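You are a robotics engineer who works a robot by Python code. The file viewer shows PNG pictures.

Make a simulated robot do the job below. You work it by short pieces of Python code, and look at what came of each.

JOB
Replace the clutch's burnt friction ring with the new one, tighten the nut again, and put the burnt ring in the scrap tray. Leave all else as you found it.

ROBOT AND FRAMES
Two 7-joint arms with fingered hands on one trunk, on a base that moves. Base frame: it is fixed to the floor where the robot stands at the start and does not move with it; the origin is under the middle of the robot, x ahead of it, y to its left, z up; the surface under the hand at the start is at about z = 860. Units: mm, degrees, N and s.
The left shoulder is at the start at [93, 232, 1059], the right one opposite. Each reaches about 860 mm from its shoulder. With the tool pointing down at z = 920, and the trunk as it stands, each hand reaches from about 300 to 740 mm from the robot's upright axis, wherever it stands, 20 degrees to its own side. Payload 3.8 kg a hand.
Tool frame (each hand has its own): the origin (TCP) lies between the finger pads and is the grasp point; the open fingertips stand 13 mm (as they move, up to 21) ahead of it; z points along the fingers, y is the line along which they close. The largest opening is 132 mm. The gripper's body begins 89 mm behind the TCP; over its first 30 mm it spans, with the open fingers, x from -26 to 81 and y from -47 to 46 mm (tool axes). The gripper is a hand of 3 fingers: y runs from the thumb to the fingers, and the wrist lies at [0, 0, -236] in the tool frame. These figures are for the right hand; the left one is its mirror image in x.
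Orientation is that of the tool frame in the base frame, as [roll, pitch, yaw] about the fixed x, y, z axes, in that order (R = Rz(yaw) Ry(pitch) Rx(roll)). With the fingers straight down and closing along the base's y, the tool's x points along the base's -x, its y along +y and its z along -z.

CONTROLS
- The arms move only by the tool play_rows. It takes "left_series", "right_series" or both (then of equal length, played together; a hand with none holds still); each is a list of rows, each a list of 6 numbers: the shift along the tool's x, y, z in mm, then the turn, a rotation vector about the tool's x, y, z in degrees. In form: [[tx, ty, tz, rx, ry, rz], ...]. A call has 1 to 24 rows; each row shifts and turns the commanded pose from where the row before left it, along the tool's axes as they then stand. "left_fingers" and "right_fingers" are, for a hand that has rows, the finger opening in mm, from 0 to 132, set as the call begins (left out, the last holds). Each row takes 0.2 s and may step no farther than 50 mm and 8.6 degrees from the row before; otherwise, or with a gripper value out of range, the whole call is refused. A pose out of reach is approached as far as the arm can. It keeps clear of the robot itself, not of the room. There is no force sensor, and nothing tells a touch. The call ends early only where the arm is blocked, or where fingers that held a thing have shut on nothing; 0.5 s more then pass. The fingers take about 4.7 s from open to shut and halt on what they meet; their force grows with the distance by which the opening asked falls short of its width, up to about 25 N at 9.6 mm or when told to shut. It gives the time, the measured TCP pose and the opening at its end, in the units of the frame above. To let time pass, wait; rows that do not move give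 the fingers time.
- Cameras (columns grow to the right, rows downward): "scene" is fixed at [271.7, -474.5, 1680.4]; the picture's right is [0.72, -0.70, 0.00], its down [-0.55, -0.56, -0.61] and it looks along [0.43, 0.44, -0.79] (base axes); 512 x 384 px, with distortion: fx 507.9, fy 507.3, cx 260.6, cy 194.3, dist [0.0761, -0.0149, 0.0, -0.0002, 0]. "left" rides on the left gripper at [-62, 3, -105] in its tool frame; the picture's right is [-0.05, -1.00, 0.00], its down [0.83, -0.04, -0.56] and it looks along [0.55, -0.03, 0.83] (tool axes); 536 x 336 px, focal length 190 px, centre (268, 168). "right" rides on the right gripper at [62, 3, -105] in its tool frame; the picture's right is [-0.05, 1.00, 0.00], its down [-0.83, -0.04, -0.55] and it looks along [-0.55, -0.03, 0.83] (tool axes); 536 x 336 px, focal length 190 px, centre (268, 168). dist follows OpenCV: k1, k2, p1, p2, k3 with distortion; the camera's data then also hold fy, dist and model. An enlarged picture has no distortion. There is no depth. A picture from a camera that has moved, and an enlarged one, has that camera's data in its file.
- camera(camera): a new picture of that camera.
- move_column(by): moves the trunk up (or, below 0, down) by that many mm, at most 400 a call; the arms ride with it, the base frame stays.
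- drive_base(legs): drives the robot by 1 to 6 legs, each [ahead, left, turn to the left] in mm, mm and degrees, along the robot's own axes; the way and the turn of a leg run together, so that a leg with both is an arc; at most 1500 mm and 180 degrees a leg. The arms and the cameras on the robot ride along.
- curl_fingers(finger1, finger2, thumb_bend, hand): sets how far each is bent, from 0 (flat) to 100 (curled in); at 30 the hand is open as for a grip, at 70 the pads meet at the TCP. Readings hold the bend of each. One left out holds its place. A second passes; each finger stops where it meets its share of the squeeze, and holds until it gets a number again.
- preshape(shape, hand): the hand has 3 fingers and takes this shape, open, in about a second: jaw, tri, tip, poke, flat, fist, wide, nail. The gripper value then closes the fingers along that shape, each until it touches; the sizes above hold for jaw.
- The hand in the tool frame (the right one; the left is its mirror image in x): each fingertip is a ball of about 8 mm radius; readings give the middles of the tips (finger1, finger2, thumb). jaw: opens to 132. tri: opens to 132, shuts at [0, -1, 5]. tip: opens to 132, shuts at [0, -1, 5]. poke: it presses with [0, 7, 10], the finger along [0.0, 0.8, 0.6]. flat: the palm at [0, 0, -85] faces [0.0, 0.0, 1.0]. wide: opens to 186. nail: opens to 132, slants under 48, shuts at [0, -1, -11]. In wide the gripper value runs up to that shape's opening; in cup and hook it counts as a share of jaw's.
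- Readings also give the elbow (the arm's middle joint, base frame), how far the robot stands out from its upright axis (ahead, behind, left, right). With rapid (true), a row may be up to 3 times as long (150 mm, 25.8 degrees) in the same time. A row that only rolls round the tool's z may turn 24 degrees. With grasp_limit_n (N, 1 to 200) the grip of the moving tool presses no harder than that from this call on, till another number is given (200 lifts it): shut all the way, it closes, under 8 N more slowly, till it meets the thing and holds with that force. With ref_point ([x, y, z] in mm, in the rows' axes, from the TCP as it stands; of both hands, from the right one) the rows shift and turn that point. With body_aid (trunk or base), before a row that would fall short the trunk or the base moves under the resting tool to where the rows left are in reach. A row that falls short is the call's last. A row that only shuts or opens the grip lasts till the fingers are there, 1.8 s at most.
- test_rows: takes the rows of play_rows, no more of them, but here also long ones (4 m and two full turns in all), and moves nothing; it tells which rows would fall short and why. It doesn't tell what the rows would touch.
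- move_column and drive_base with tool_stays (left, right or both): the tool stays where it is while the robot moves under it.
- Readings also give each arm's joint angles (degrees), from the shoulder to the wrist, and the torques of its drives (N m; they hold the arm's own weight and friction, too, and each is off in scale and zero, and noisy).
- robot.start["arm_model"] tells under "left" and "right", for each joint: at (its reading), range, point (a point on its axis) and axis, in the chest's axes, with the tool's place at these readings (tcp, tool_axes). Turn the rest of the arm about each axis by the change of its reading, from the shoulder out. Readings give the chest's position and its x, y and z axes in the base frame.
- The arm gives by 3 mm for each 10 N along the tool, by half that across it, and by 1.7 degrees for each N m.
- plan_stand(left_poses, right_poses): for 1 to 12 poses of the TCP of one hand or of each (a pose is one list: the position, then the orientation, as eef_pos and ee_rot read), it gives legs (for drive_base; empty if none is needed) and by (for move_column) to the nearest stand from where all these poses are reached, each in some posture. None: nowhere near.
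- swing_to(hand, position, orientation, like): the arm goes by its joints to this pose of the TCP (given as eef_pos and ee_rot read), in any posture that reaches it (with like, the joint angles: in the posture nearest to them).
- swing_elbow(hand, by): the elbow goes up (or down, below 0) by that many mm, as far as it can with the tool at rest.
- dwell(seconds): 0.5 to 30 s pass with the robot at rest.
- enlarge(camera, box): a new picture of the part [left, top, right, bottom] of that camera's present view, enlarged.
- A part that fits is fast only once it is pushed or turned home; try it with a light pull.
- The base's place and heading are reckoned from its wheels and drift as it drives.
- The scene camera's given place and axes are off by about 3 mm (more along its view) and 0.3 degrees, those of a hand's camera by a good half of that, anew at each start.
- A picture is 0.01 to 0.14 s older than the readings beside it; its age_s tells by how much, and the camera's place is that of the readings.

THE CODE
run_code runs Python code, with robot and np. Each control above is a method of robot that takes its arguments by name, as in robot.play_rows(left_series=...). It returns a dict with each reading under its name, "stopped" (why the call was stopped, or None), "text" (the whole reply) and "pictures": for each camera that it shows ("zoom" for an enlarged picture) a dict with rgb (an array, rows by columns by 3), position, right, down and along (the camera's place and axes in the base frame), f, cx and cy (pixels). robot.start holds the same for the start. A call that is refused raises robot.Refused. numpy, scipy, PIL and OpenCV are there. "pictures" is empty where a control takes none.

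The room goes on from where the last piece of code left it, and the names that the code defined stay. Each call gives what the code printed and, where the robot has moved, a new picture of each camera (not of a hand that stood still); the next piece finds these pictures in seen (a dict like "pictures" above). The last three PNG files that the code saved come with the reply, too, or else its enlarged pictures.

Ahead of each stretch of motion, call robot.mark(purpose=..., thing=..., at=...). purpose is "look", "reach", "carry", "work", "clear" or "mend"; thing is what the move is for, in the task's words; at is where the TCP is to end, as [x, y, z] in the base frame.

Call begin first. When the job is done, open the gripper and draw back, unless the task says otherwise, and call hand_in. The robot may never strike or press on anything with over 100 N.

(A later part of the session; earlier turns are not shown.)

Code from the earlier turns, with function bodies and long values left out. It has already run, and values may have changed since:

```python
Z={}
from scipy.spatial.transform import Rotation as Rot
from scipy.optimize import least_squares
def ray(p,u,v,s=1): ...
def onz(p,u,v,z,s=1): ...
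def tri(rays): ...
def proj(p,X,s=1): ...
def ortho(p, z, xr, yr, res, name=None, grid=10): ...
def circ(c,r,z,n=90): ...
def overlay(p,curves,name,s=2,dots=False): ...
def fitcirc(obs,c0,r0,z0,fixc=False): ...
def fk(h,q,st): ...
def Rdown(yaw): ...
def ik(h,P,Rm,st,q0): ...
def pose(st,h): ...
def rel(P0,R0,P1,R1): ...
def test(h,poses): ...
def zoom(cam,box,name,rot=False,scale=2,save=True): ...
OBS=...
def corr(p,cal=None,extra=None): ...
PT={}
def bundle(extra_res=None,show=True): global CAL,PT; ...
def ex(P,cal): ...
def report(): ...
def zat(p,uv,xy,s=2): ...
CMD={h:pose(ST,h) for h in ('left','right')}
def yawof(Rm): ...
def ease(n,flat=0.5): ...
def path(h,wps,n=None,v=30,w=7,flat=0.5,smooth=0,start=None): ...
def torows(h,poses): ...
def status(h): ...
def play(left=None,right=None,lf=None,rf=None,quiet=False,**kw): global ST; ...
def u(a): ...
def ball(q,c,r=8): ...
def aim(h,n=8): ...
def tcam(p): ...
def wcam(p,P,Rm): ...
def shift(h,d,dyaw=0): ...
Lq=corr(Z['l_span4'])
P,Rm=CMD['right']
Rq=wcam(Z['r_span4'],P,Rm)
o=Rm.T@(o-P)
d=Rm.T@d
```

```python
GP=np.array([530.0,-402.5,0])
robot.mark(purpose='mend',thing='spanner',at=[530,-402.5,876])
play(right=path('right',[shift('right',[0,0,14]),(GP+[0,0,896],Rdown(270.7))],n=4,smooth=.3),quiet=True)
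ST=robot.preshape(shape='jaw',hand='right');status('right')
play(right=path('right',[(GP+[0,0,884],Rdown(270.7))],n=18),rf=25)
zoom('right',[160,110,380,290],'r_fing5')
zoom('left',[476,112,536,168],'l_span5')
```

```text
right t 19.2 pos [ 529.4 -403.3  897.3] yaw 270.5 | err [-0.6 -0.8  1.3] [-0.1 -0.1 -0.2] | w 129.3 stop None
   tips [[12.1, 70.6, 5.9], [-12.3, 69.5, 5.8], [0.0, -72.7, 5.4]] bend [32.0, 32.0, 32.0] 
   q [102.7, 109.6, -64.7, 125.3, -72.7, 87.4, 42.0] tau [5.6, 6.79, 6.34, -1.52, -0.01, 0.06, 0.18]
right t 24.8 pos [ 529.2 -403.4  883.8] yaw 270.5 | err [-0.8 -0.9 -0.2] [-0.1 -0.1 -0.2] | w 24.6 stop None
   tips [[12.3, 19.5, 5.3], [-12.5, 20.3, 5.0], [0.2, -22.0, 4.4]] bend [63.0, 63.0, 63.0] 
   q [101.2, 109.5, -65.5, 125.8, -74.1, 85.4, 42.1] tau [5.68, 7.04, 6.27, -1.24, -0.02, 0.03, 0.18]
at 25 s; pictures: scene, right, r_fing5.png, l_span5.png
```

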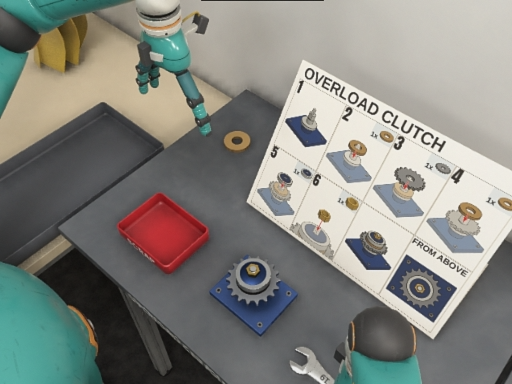

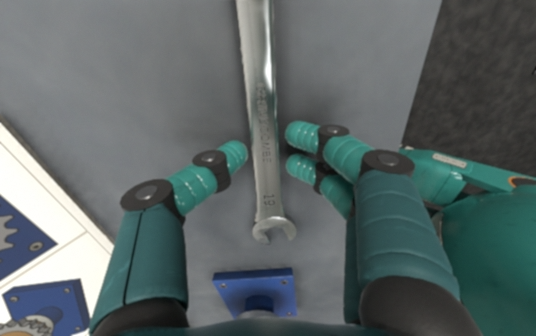

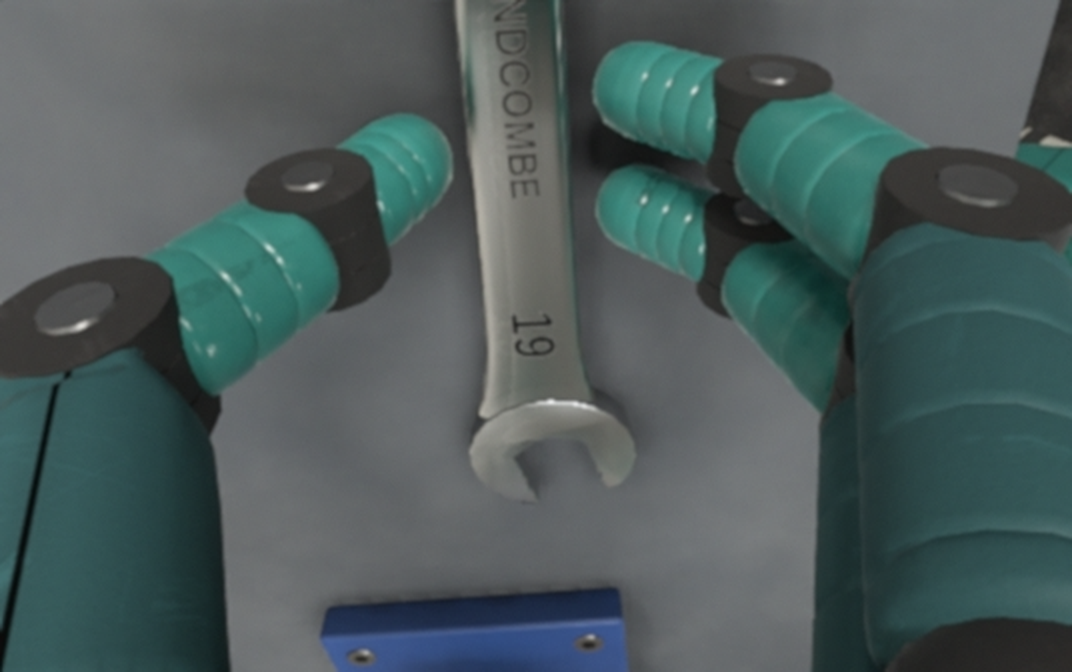

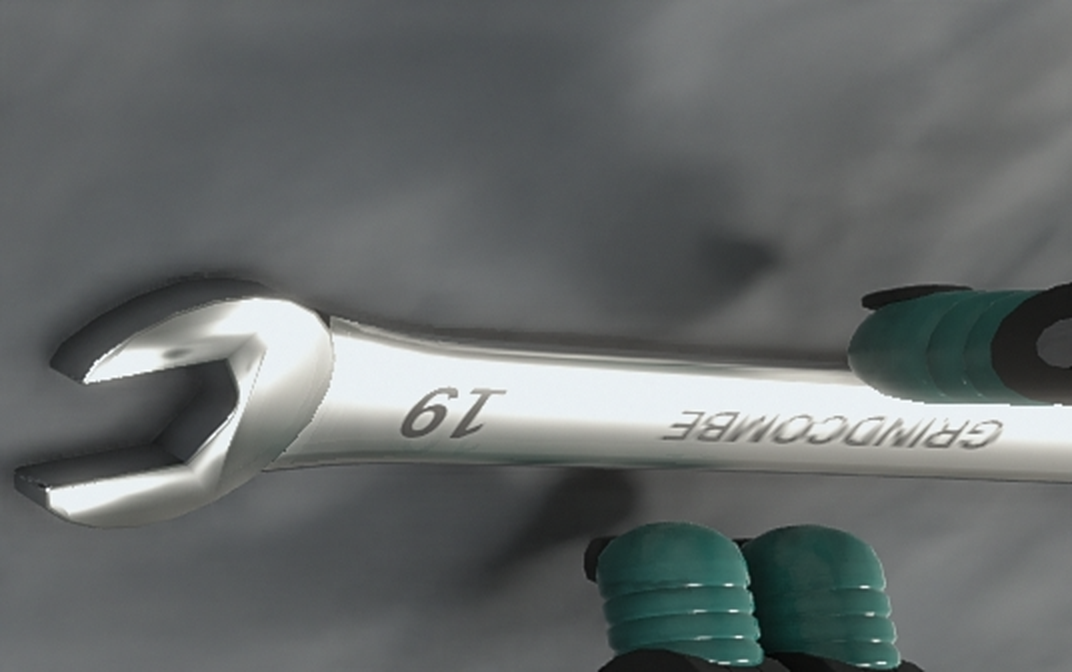

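```python
play(right=path('right',[(GP+[0.9,0,871.3],Rdown(270.7))],n=4))
play(right=[CMD['right']]*3,rf=0)
zoom('right',[160,110,380,290],'r_fing6')
zoom('left',[476,112,536,168],'l_span6')
```

```text
right t 25.8 pos [ 529.8 -401.7  873.8] yaw 270.5 | err [-1.1  0.8  2.5] [-0.2 -0.2 -0.2] | w 24.9 stop None
   tips [[12.3, 19.5, 5.3], [-12.5, 20.3, 5.0], [-0.4, -20.6, 4.1]] bend [63.0, 63.0, 62.0] 
   q [100.0, 109.2, -66.1, 126.2, -75.4, 83.8, 42.4] tau [3.6, 6.21, 4.08, -0.22, -0.14, -0.25, 0.21]
right t 27.2 pos [ 530.1 -401.8  874. ] yaw 270.6 | err [-0.8  0.7  2.7] [-0.1 -0.4 -0.1] | w 14.5 stop None
   tips [[12.4, 15.4, 4.9], [-12.1, 16.3, 5.3], [0.1, -16.8, 4.0]] bend [66.0, 65.0, 66.0] 
   q [99.9, 109.3, -66.1, 126.2, -75.3, 83.7, 42.3] tau [3.99, 6.03, 3.56, -0.92, -0.08, 0.31, 0.12]
at 27 s; pictures: scene, right, r_fing6.png, l_span6.png
```

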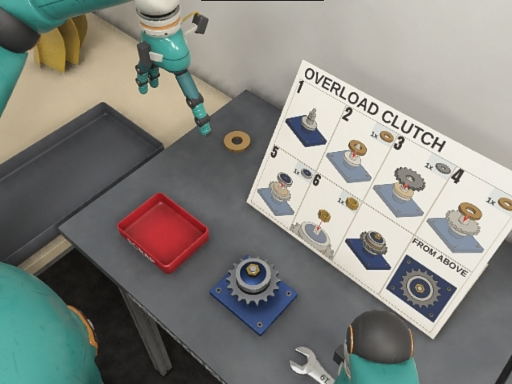

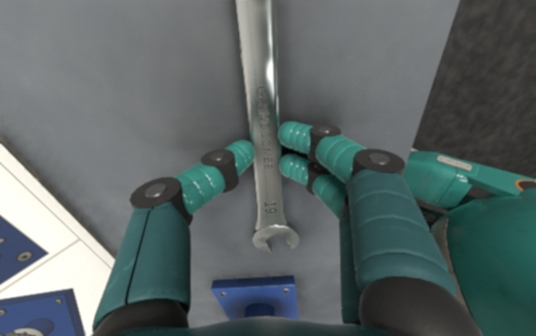

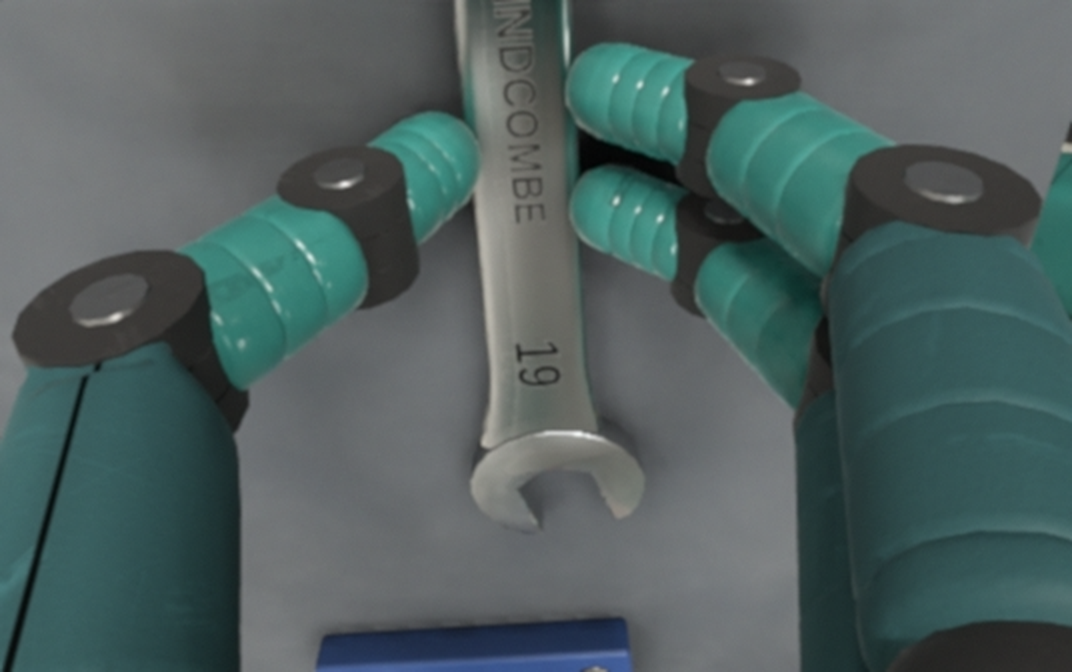

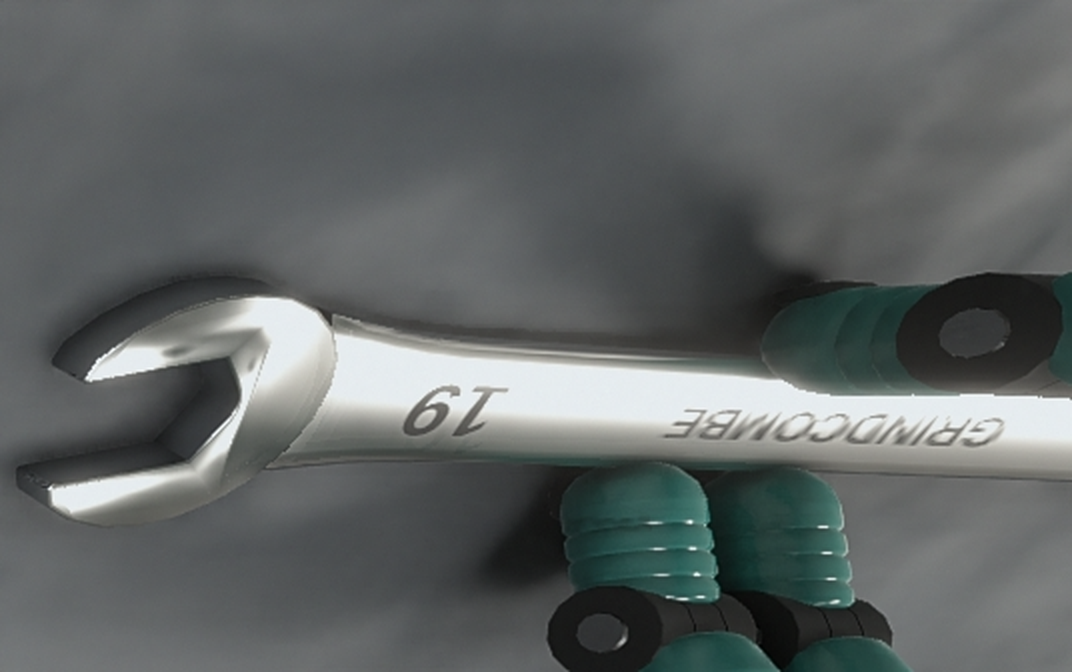

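```python
PICK=CMD['right']
robot.mark(purpose='carry',thing='spanner',at=[476,-272,955])
play(right=path('right',[shift('right',[0,0,18])],n=6))
zoom('right',[160,110,380,290],'r_fing7')
zoom('left',[476,112,536,168],'l_span7')
zoom('scene',[280,320,366,384],'s_span7')
```

```text
STOPPED t: 28.7
left_eef_pos: [615.8, 84.4, 1100.0]
left_ee_rot: [-179.9, -0.1, -179.7]
left_width: 131.9
left_shape: jaw
left_bend: [30.0, 30.0, 30.0]
left_fingertips: [[-11.4, 74.2, 5.4], [12.0, 74.0, 5.1], [-0.3, -75.5, 3.6]]
left_joint angles: [138.8, 58.8, -64.4, 86.7, -65.6, 115.2, -22.9]
left_joint torques: [16.38, 3.93, 3.39, -1.81, 0.12, -0.15, 0.22]
left_elbow: [489.0, 315.8, 1197.8]
right_eef_pos: [530.1, -403.5, 890.6]
right_ee_rot: [-179.9, -0.2, -89.5]
right_width: 0.0
right_shape: jaw
right_bend: [70.0, 70.0, 70.0]
right_fingertips: [[12.1, 6.8, 4.3], [-12.4, 6.6, 5.1], [-0.2, -7.0, 4.1]]
right_joint angles: [101.2, 109.6, -64.4, 125.5, -73.4, 86.4, 42.1]
right_joint torques: [6.19, 6.88, 6.7, -1.49, 0.01, 0.15, 0.1]
right_elbow: [289.6, -583.2, 1137.6]
right joints allow a turn about the tool's z of: [130.0, -210.0]
trunk travel left (down, up): [-346.0, 135.0]
robot x, y, heading: [128.3, -40.6, 0.3]
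stands out: [572.0, 280.0, 431.0, 616.0]
chest position: [179.5, -43.0, 1044.6]
chest axes: [[0.8715, 0.0041, -0.4904], [-0.0047, 1.0, 0.0], [0.4904, 0.0023, 0.8715]]
stopped in row 6 (right hand): the held thing left the tool; the commanded pose is now the measured one
right t 28.7 pos [ 530.1 -403.5  890.6] yaw 270.5 | err [-0.8 -1.   1.3] [-0.2 -0.1 -0.2] | w 0.0 stop stopped in row 6 (right hand): the held thing left the tool; the commanded pose is now the measured one
   tips [[12.1, 6.8, 4.3], [-12.4, 6.6, 5.1], [-0.2, -7.0, 4.1]] bend [70.0, 70.0, 70.0] 
   q [101.2, 109.6, -64.4, 125.5, -73.4, 86.4, 42.1] tau [6.19, 6.88, 6.7, -1.49, 0.01, 0.15, 0.1]
at 29 s; pictures: scene, right, r_fing7.png, l_span7.png, s_span7.png
```

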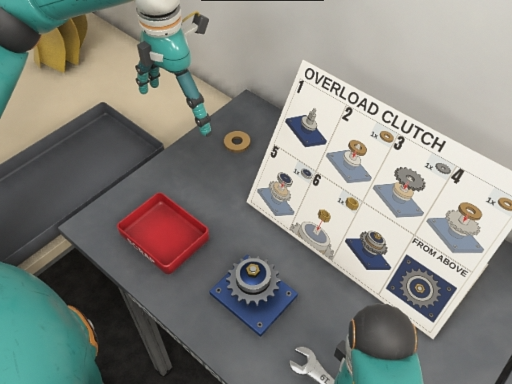

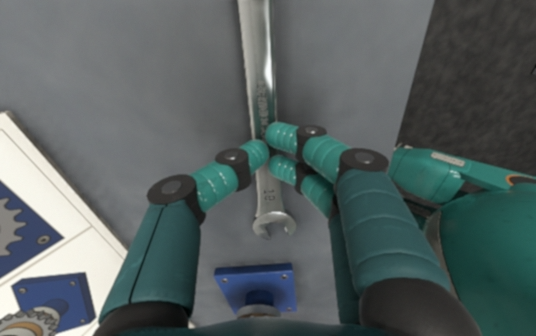

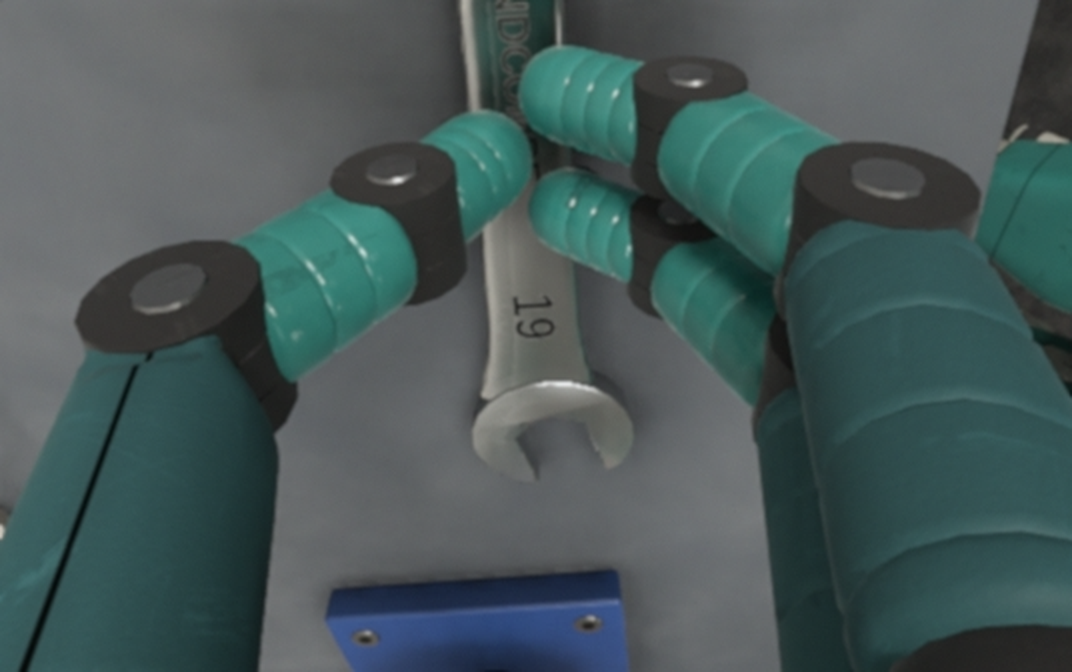

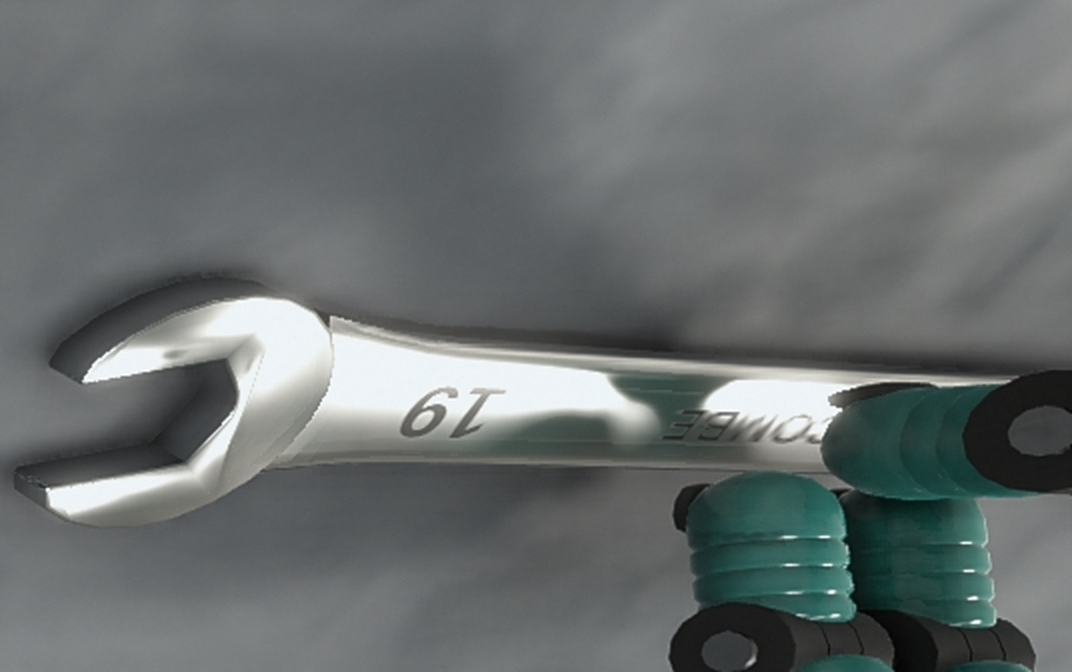

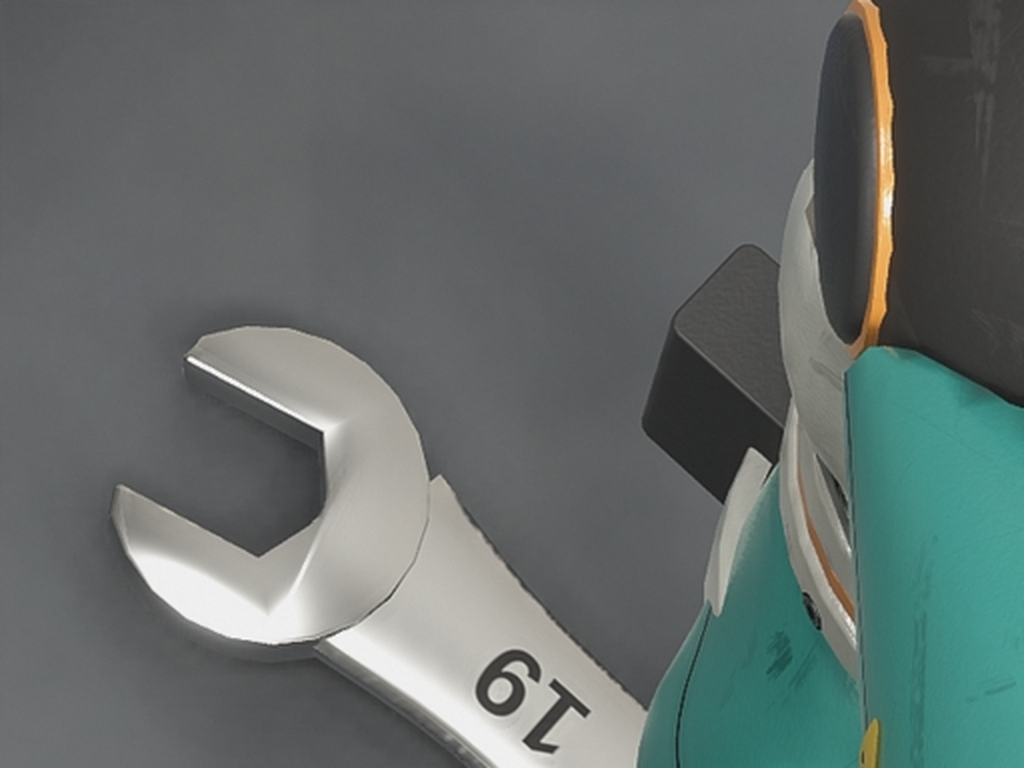

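```python
robot.mark(purpose='mend',thing='spanner',at=[530.5,-404,857])
ST=robot.preshape(shape='nail',hand='right')
CMD['right']=(CMD['right'][0],Rot.from_rotvec(np.radians([-0.15,-0.1,-0.2])).as_matrix()@CMD['right'][1])
CMD['right']=(aim('right').mean(0),CMD['right'][1]);print(CMD['right'][0])
GP=np.array([530.0,-404,0])
play(right=path('right',[(GP+[0,0,879],Rdown(270.7))],n=17),rf=27)
play(right=path('right',[(GP+[0,0,857.3],Rdown(270.7))],n=5))
zoom('right',[160,110,380,290],'r_fing8')
```

```text
[ 529.93 -402.52  890.09]
right t 35.0 pos [ 529.6 -404.2  878.8] yaw 270.5 | err [-0.4 -0.2 -0.2] [-0.2 -0.1 -0.2] | w 26.1 stop None
   tips [[11.9, 22.4, -10.2], [-11.8, 20.4, -10.4], [0.4, -22.2, -12.8]] bend [67.0, 67.0, 51.0] 
   q [99.8, 109.6, -65.1, 125.9, -74.6, 84.6, 41.9] tau [5.67, 6.94, 5.63, -0.98, 0.04, 0.09, 0.19]
right t 36.3 pos [ 530.8 -405.2  858.1] yaw 270.5 | err [ 0.8 -1.2  0.8] [-0.2 -0.1 -0.2] | w 26.2 stop None
   tips [[11.9, 22.9, -11.2], [-11.8, 21.1, -10.8], [0.4, -22.2, -12.8]] bend [67.0, 67.0, 51.0] 
   q [97.2, 109.1, -66.5, 126.6, -77.1, 81.2, 42.3] tau [5.17, 7.21, 5.35, -1.05, -0.03, -0.01, 0.13]
at 36 s; pictures: scene, right, r_fing8.png
```

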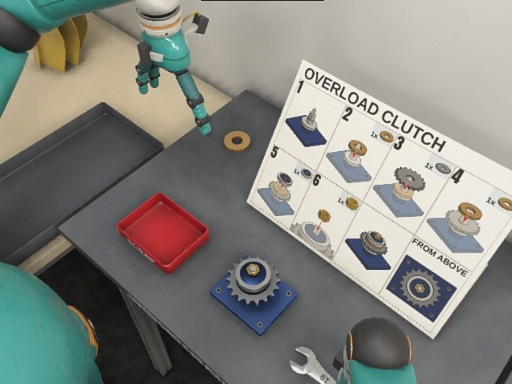

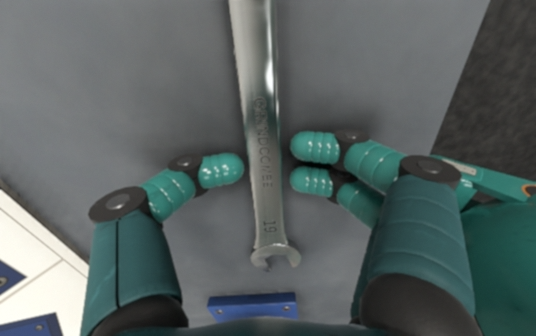

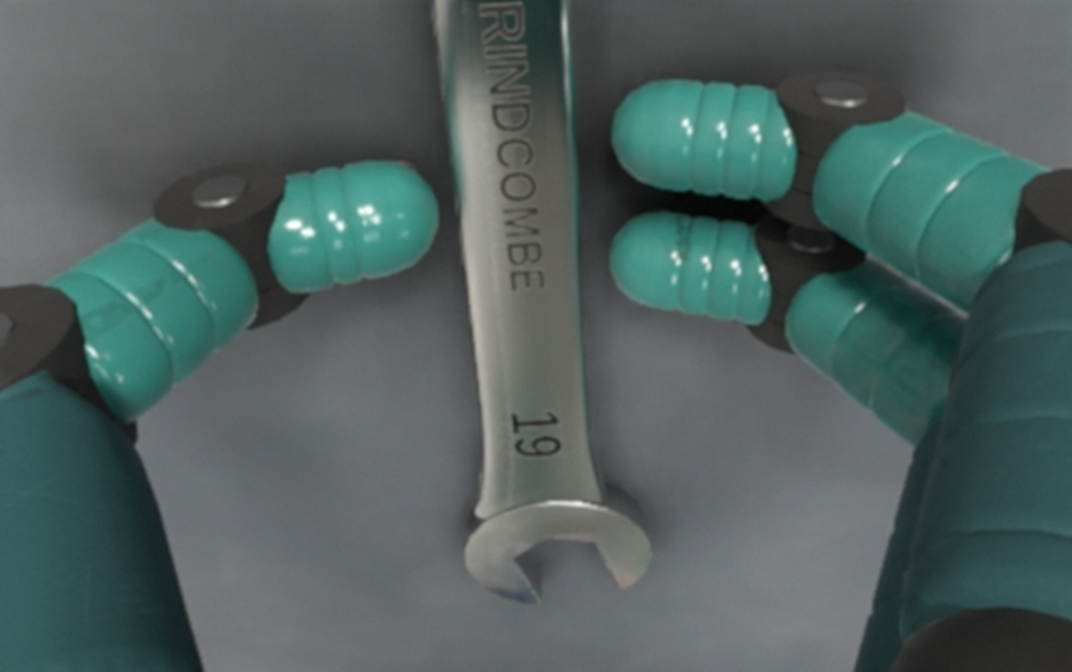

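```python
PICK=CMD['right']
play(right=[shift('right',[0.3,0,0.5])]*4,rf=0)
play(right=path('right',[shift('right',[0,0,2.0])],n=6,flat=1))
zoom('right',[160,110,380,290],'r_fing9')
zoom('left',[476,112,536,168],'l_span9')
zoom('scene',[280,320,366,384],'s_span9')
```

```text
right t 37.9 pos [ 530.3 -404.5  859.8] yaw 270.5 | err [ 0.  -0.5  2. ] [-0.2 -0.2 -0.2] | w 13.9 stop None
   tips [[11.3, 14.3, -10.7], [-11.5, 13.6, -11.1], [0.6, -16.6, -12.2]] bend [72.0, 72.0, 54.0] 
   q [97.4, 109.1, -66.4, 126.6, -76.9, 81.5, 42.3] tau [5.61, 7.19, 5.24, -0.81, 0.08, 0.04, 0.14]
right t 39.2 pos [ 530.2 -404.5  860.2] yaw 270.5 | err [-0.1 -0.5  0.4] [-0.2 -0.1 -0.2] | w 14.4 stop None
   tips [[11.7, 14.0, -11.8], [-11.5, 13.6, -11.1], [0.6, -16.6, -12.2]] bend [72.0, 72.0, 54.0] 
   q [97.4, 109.1, -66.3, 126.5, -76.8, 81.6, 42.3] tau [5.5, 7.62, 5.55, -0.87, -0.03, 0.09, 0.19]
at 39 s; pictures: scene, right, r_fing9.png, l_span9.png, s_span9.png
```

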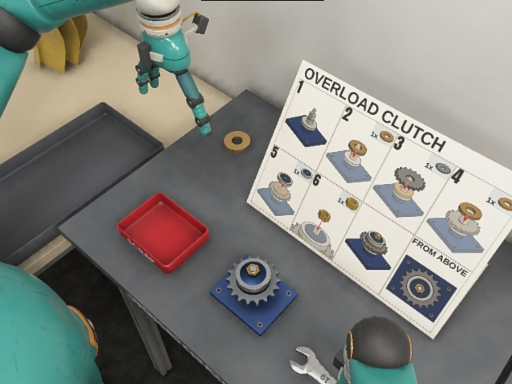

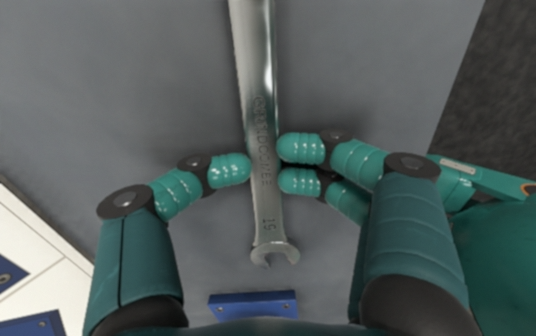

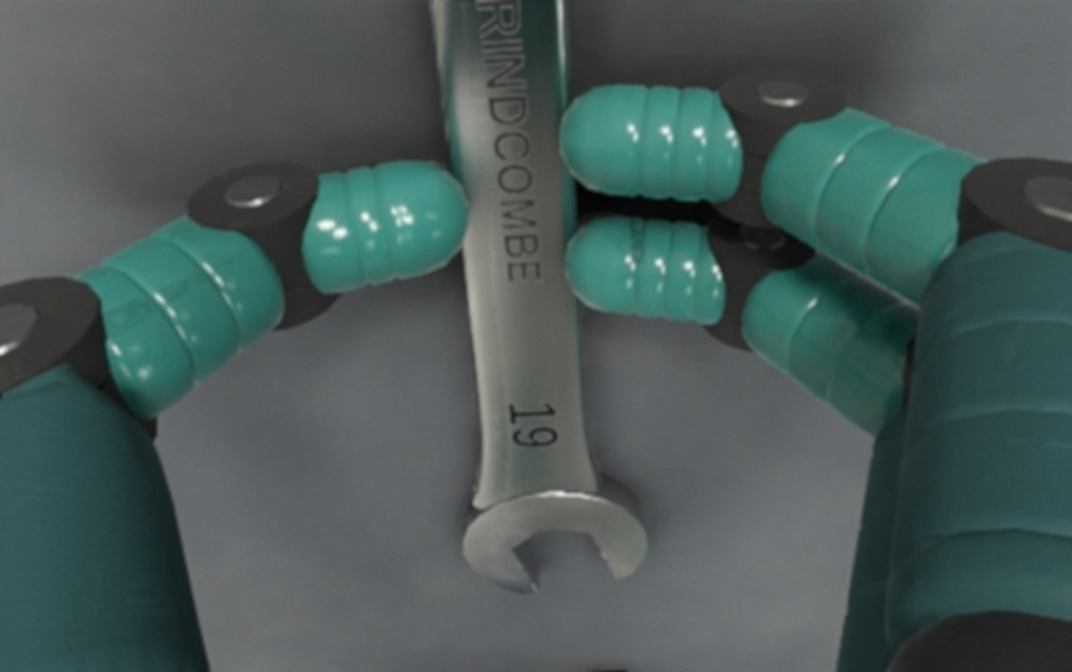

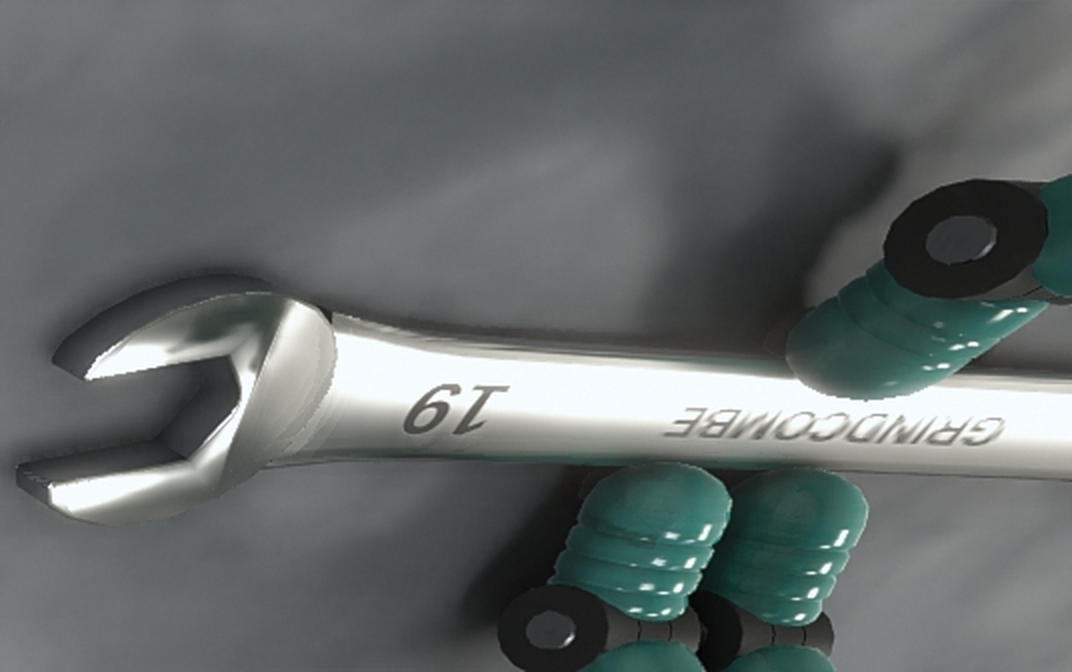

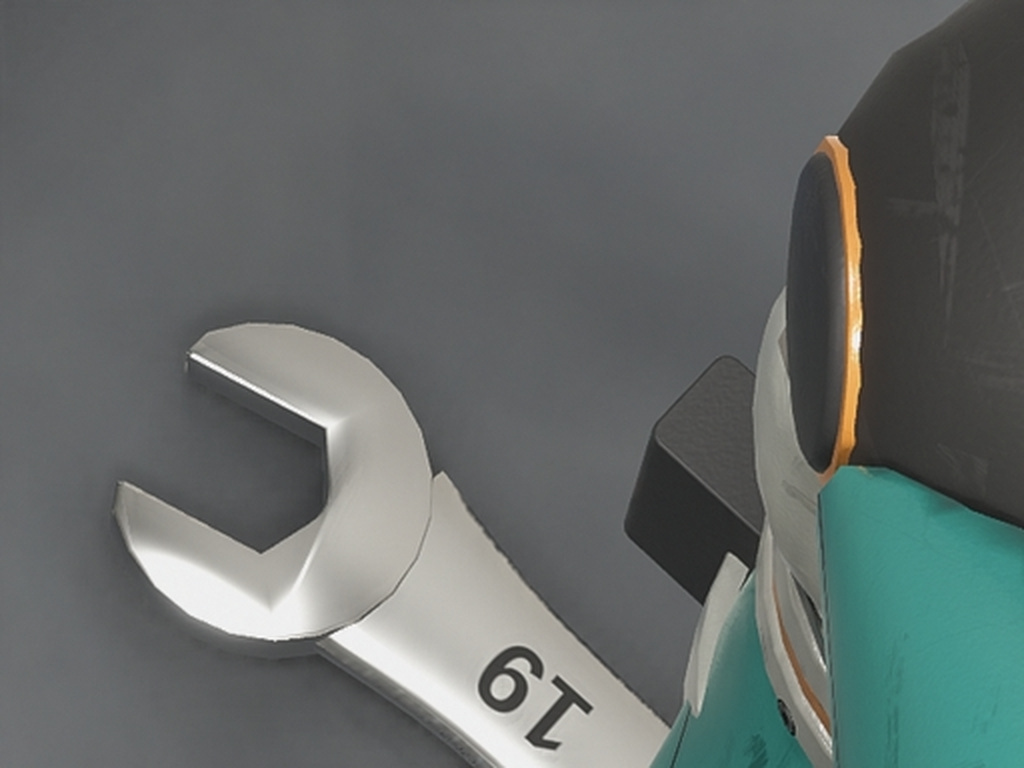

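```python
robot.mark(purpose='carry',thing='spanner',at=[476,-272,938])
play(right=path('right',[shift('right',[0,0,6.0])],n=6,flat=.6))
zoom('right',[160,110,380,290],'r_fing10')
zoom('left',[476,112,536,168],'l_span10')
zoom('scene',[280,320,366,384],'s_span10')
```

```text
right t 40.8 pos [ 530.8 -404.4  865.9] yaw 270.5 | err [ 0.5 -0.4  0.1] [-0.2 -0.1 -0.2] | w 10.6 stop None
   tips [[11.7, 12.8, -9.8], [-12.5, 13.5, -10.1], [-0.8, -17.8, -11.3]] bend [72.0, 72.0, 55.0] 
   q [97.8, 109.3, -65.7, 126.4, -76.2, 82.4, 42.2] tau [6.47, 8.13, 6.63, -0.84, -0.04, 0.05, 0.16]
at 41 s; pictures: scene, right, r_fing10.png, l_span10.png, s_span10.png
```

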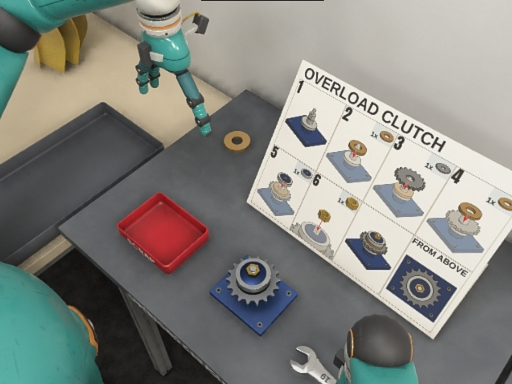

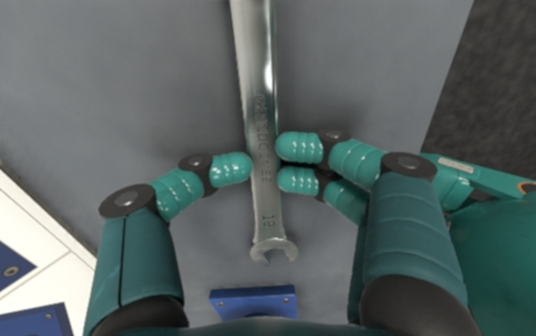

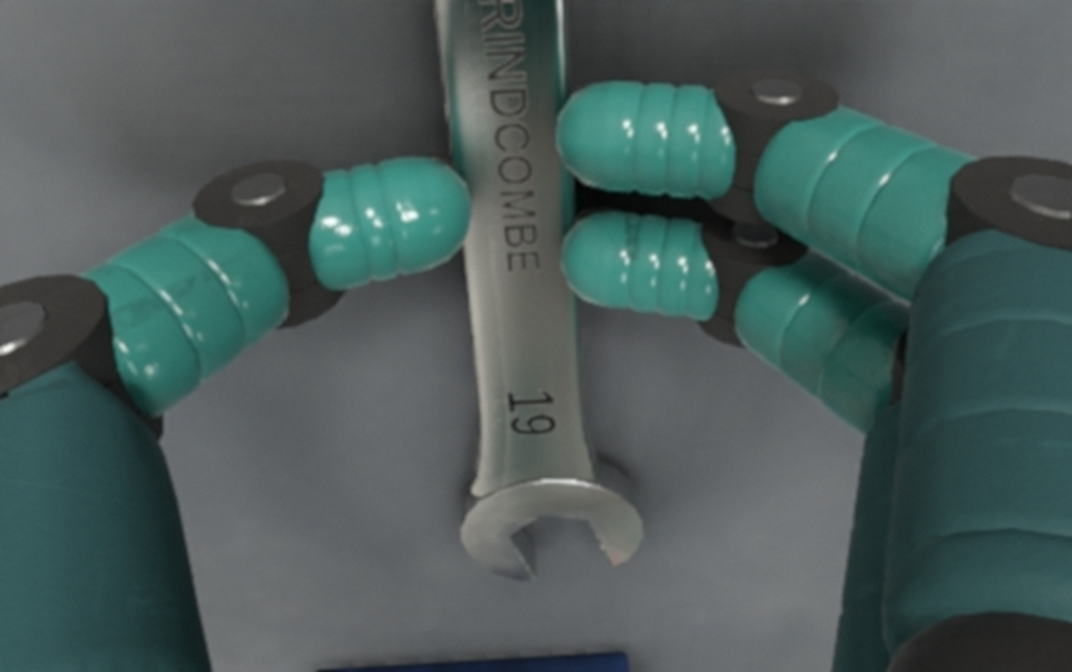

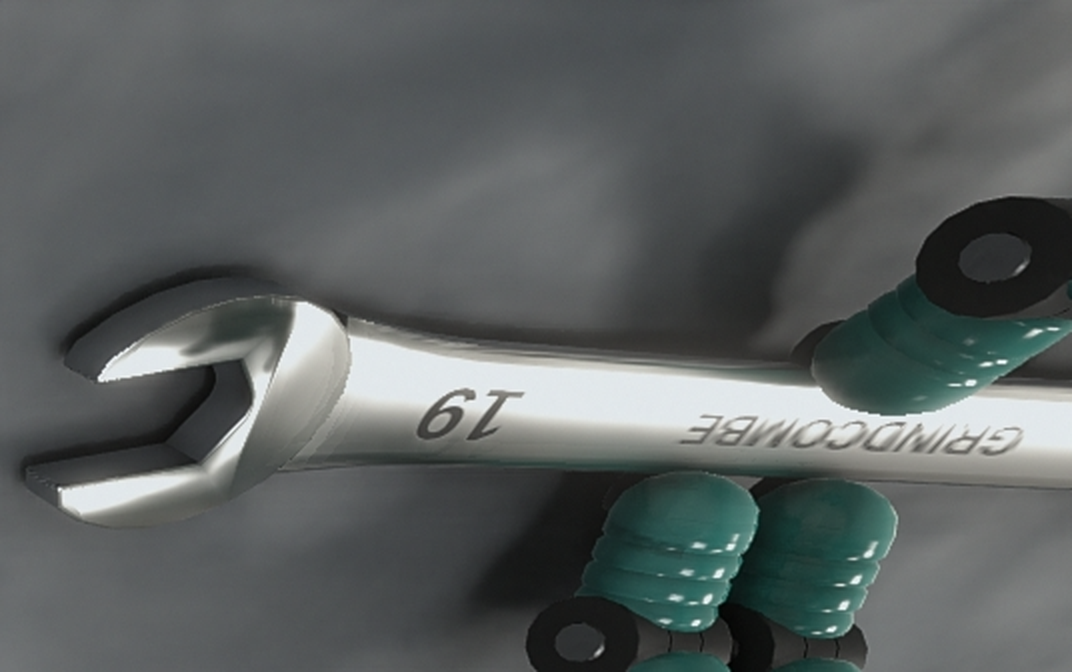

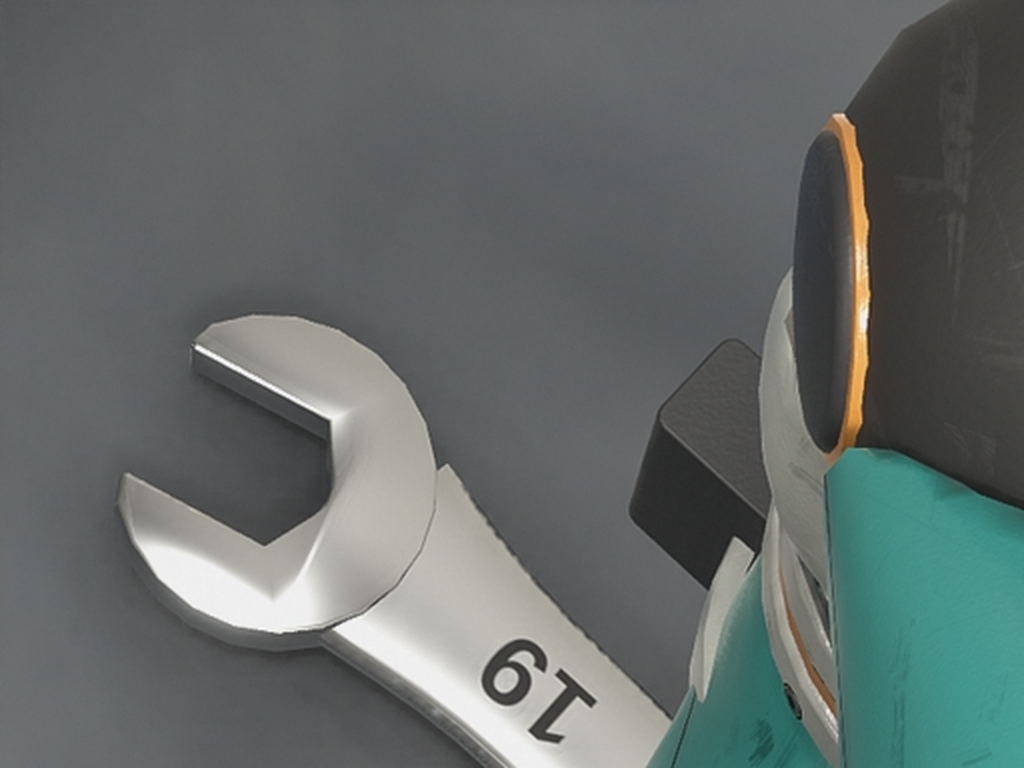

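```python
def Rz(a): return Rot.from_euler('z',a,degrees=True).as_matrix()
# spanner model from the sharp scene pictures (frame: nut centre, x out of the jaw)
for n,o in (('s_span1',OBS['s_span1']),('s_span4',dict(j1=(186,356),j2=(323,432),j4=(259,557),j5=(119,484),j3=(322,511)))):
    W={k:onz(corr(Z[n]),*uv,866.8,2) for k,uv in o.items()}
    m=(W['j2']+W['j4'])/2;d=(W['j1']+W['j5'])/2-m;a=np.degrees(np.arctan2(d[1],d[0]));c=m+5.6*u(a)
    print(n,c,a,{k:(Rz(-a)@(v-c)).round(2)[:2] for k,v in W.items()})
    if n=='s_span1': print('G',Rz(-a)@(PT['G']-c))
    else: print('G',Rz(-a)@(np.array([530.96,-441.4,867.5])-c))
SPM=dict(j1=(15.6,-10.3,3.5),j2=(-5.6,-9.75,3.5),j4=(-5.6,9.75,3.5),j5=(15.6,10.3,3.5),j3=(-11.2,0,3.5),G=(-132.1,33.2,2.8),j1b=(15.6,-10.3,-3.5),j4b=(-5.6,9.75,-3.5))
def fitpose(model,views,c0,yaw0,pri=30):
    def f(x):
        Rm=Rot.from_rotvec(np.radians(x[3:])).as_matrix()@Rz(yaw0);out=[]
        for q,o in views:
            out+=list((proj(q,[x[:3]+Rm@np.array(model[k]) for k in o],2)-np.array(list(o.values()))).ravel())
        return np.r_[out,x[3:5]/pri]
    s=least_squares(f,np.r_[c0,0,0,0],loss='soft_l1');Rm=Rot.from_rotvec(np.radians(s.x[3:])).as_matrix()@Rz(yaw0)
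    print('pos',s.x[:3],'rpy',Rot.from_matrix(Rm).as_euler('xyz',degrees=True),'res',np.abs(s.fun).max().round(1));return s.x[:3],Rm
A0=fitpose(SPM,[(corr(Z['s_span7']),dict(j1=(186,356),j2=(323,432),j4=(259,557),j5=(119,484))),(corr(Z['l_span7']),dict(j1=(81,383),j2=(228,360),j4=(187,463),j5=(47,489),G=(982,434)))],[525,-305,863],106)
A1=fitpose(SPM,[(corr(Z['s_span10']),dict(j1=(193,344),j2=(330,421),j4=(265,545),j5=(126,472))),(corr(Z['l_span10']),dict(j1=(97,381),j2=(243,359),j4=(200,462),j5=(58,487),G=(1001,440)))],[525,-305,863],106)
```

```text
s_span1 [ 541.94 -305.87  866.8 ] 97.84678268091135 {'j1': array([ 15.3 , -10.22]), 'j2': array([-5.63, -9.88]), 'j4': array([-5.57,  9.88]), 'j5': array([15.29, 10.22]), 'j3': array([-10.4 ,  -0.02])}
G [-132.3    33.2     0.69]
s_span4 [ 525.03 -305.49  866.8 ] 106.65419735449684 {'j1': array([ 15.43, -10.13]), 'j2': array([-5.59, -9.77]), 'j4': array([-5.61,  9.77]), 'j5': array([15.31, 10.13]), 'j3': array([-10.24,   0.04])}
G [-131.91   33.27    0.7 ]
pos [ 525.2  -305.63  863.07] rpy [  0.22   0.66 106.5 ] res 3.0
pos [ 526.52 -305.58  864.95] rpy [ -0.65   1.16 106.08] res 2.1
at 41 s; pictures: none, as the robot has not moved
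```

```python
def inhand(h,A): P,Rm=CMD[h];return Rm.T@(A[0]-P),Rm.T@A[1]
def handfor(A,G): Rm=A[1]@G[1].T;return np.array(A[0])-Rm@G[0],Rm
Gs=inhand('right',A1);print(Gs[0])
Rt=Rot.from_rotvec(np.radians(2.9)*u(0.7)).as_matrix()@Rz(106.3)
REST=(np.array([533,-209.5,876.2]),Rt)
H=handfor(REST,Gs);print(H[0])
robot.mark(purpose='carry',thing='spanner',at=list(map(float,H[0])))
play(right=path('right',[(H[0]+[-4,-52,4],H[1])],n=8))
zoom('right',[160,110,380,290],'r_fing11')
zoom('left',[420,105,536,178],'l_span11')
zoom('scene',[260,300,346,364],'s_span11')
```

```text
[-98.46   2.58   0.85]
[ 537.14 -307.74  870.4 ]
right t 42.7 pos [ 532.6 -359.1  874.1] yaw 270.9 | err [-0.54  0.64 -0.3 ] [0.05 0.27 0.02] | w 9.6 stop None
   tips [[11.7, 12.8, -9.8], [-12.5, 13.5, -10.1], [-0.8, -17.8, -11.3]] bend [72.0, 72.0, 55.0] 
   q [99.3, 104.3, -63.2, 126.5, -72.5, 83.6, 47.0] tau [6.98, 7.67, 6.33, -1.06, 0.16, 0.03, 0.16]
at 43 s; pictures: scene, right, r_fing11.png, l_span11.png, s_span11.png
```

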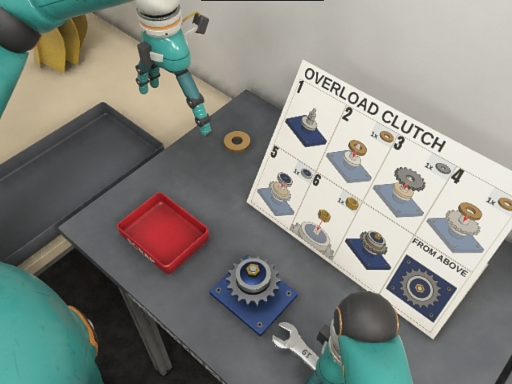

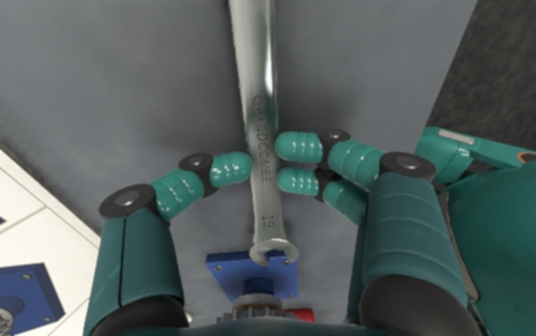

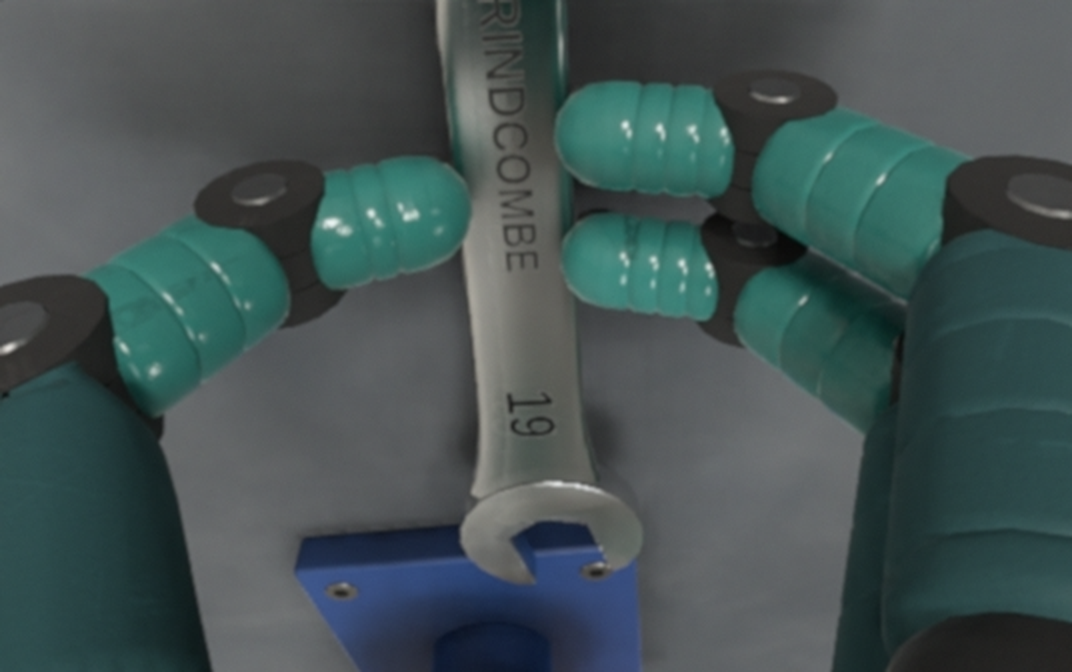

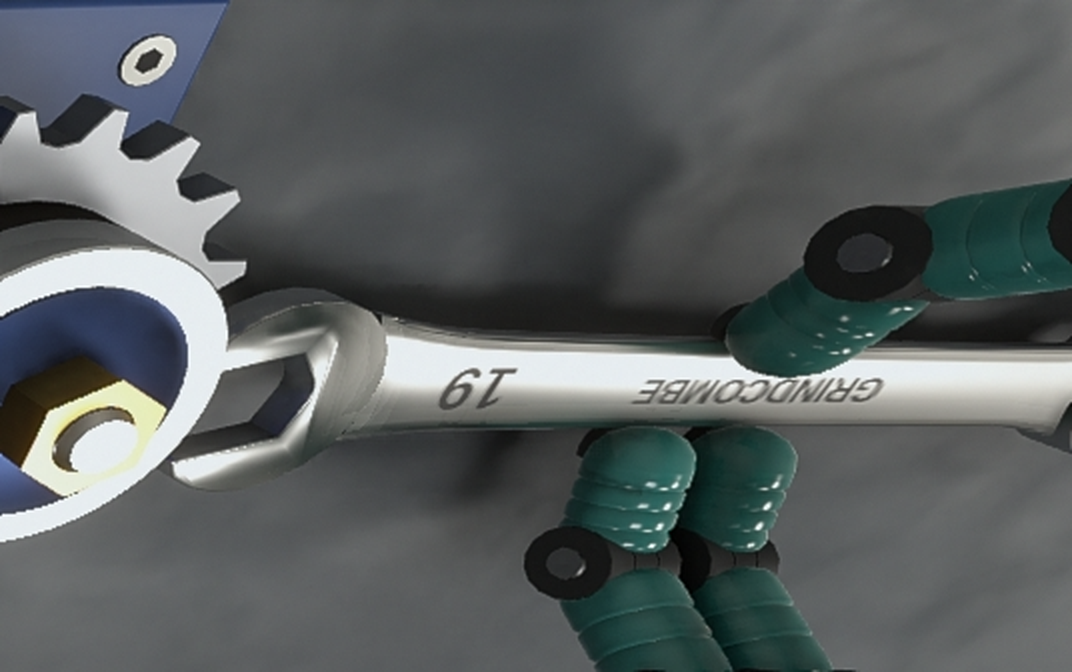

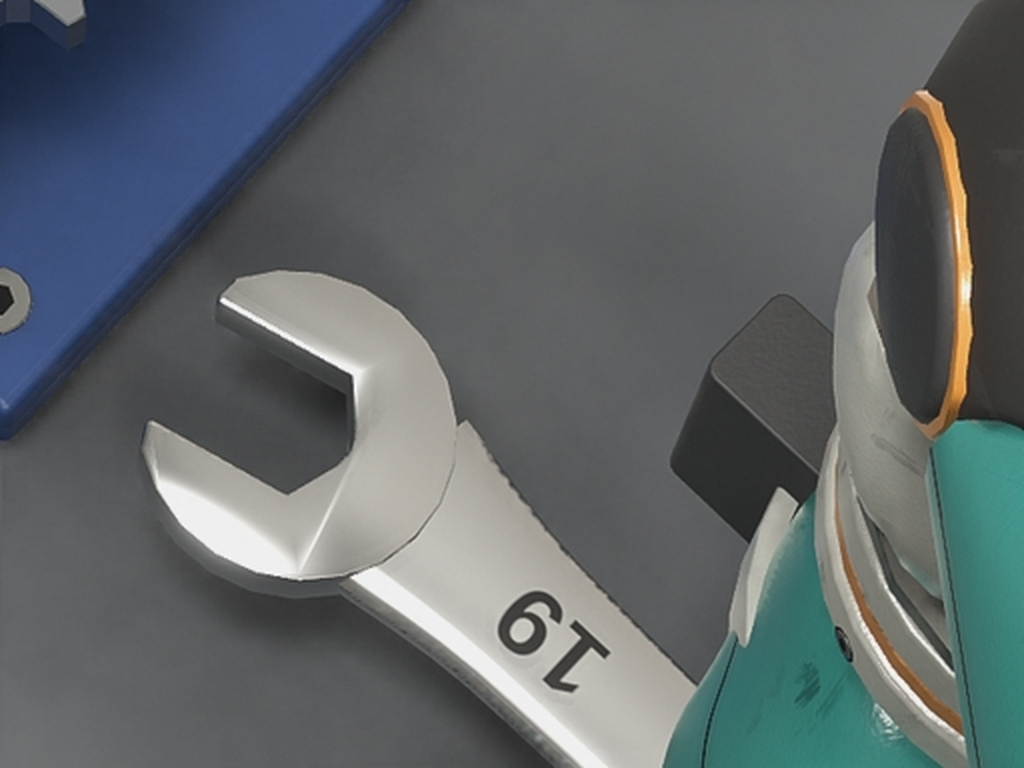

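```python
A2=fitpose(SPM,[(corr(Z['s_span11']),dict(j1=(219,295),j2=(353,375),j4=(286,495),j5=(150,420))),(corr(Z['l_span11']),dict(j2=(307,352),j4=(276,439),j5=(171,462),G=(865,388)))],[529,-261,880],106)
Gs=inhand('right',A2);print(Gs[0])
def objnow(h,G): P,Rm=CMD[h];return P+Rm@G[0],Rm@G[1]
def opath(h,G,wps,**kw): return [handfor(a,G) for a in path(h,wps,start=objnow(h,G),**kw)]
CN=np.array([550.0,-167.5,0]);a=65.8
pre=(CN+[0,0,946]-33*u(a),Rz(a))
pp=opath('right',Gs,[(np.array([521,-238,943.]),Rz(73)),pre],n=14,smooth=.8)
robot.mark(purpose='carry',thing='spanner',at=list(map(float,pp[-1][0])))
print(robot.test_rows(right_series=torows('right',pp))['text'])
play(right=pp)
def zat3(cam,X,wd,name,**kw):
    p=robot.camera(camera=cam)['pictures'][cam];c=proj(p,X)[0];H_,W_=p['rgb'].shape[:2];hh=wd*H_/W_
    x0=min(max(c[0]-wd/2,0),W_-wd);y0=min(max(c[1]-hh/2,0),H_-hh)
    return zoom(cam,[x0,y0,x0+wd,y0+hh],name,**kw)
X=CN+[0,0,946]-18*u(a)
zat3('scene',X,86,'s_ins1');zat3('left',X,90,'l_ins1');zat3('right',X,90,'r_ins1')
```

```text
pos [ 528.71 -261.7   882.01] rpy [ -0.54  -3.8  106.73] res 2.9
[-98.38   2.9   -0.97]
every row is in reach
right fingertips at the last pose, as now bent (base frame): [[458.0, -276.0, 955.0], [473.0, -258.0, 955.0], [489.0, -286.0, 956.0]]
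right t 46.0 pos [ 475.8 -275.3  943.8] yaw 229.8 | err [ 0.35 -0.48 -1.14] [-0.05  0.16 -0.2 ] | w 9.5 stop None
   tips [[11.7, 12.8, -9.8], [-12.5, 13.5, -10.1], [-0.8, -17.8, -11.3]] bend [72.0, 72.0, 55.0] 
   q [115.6, 93.6, -57.2, 137.4, -62.6, 95.6, 114.6] tau [7.52, 4.63, 5.77, -1.92, 0.16, 0.1, 0.12]
at 46 s; pictures: scene, right, s_ins1.png, l_ins1.png, r_ins1.png
```

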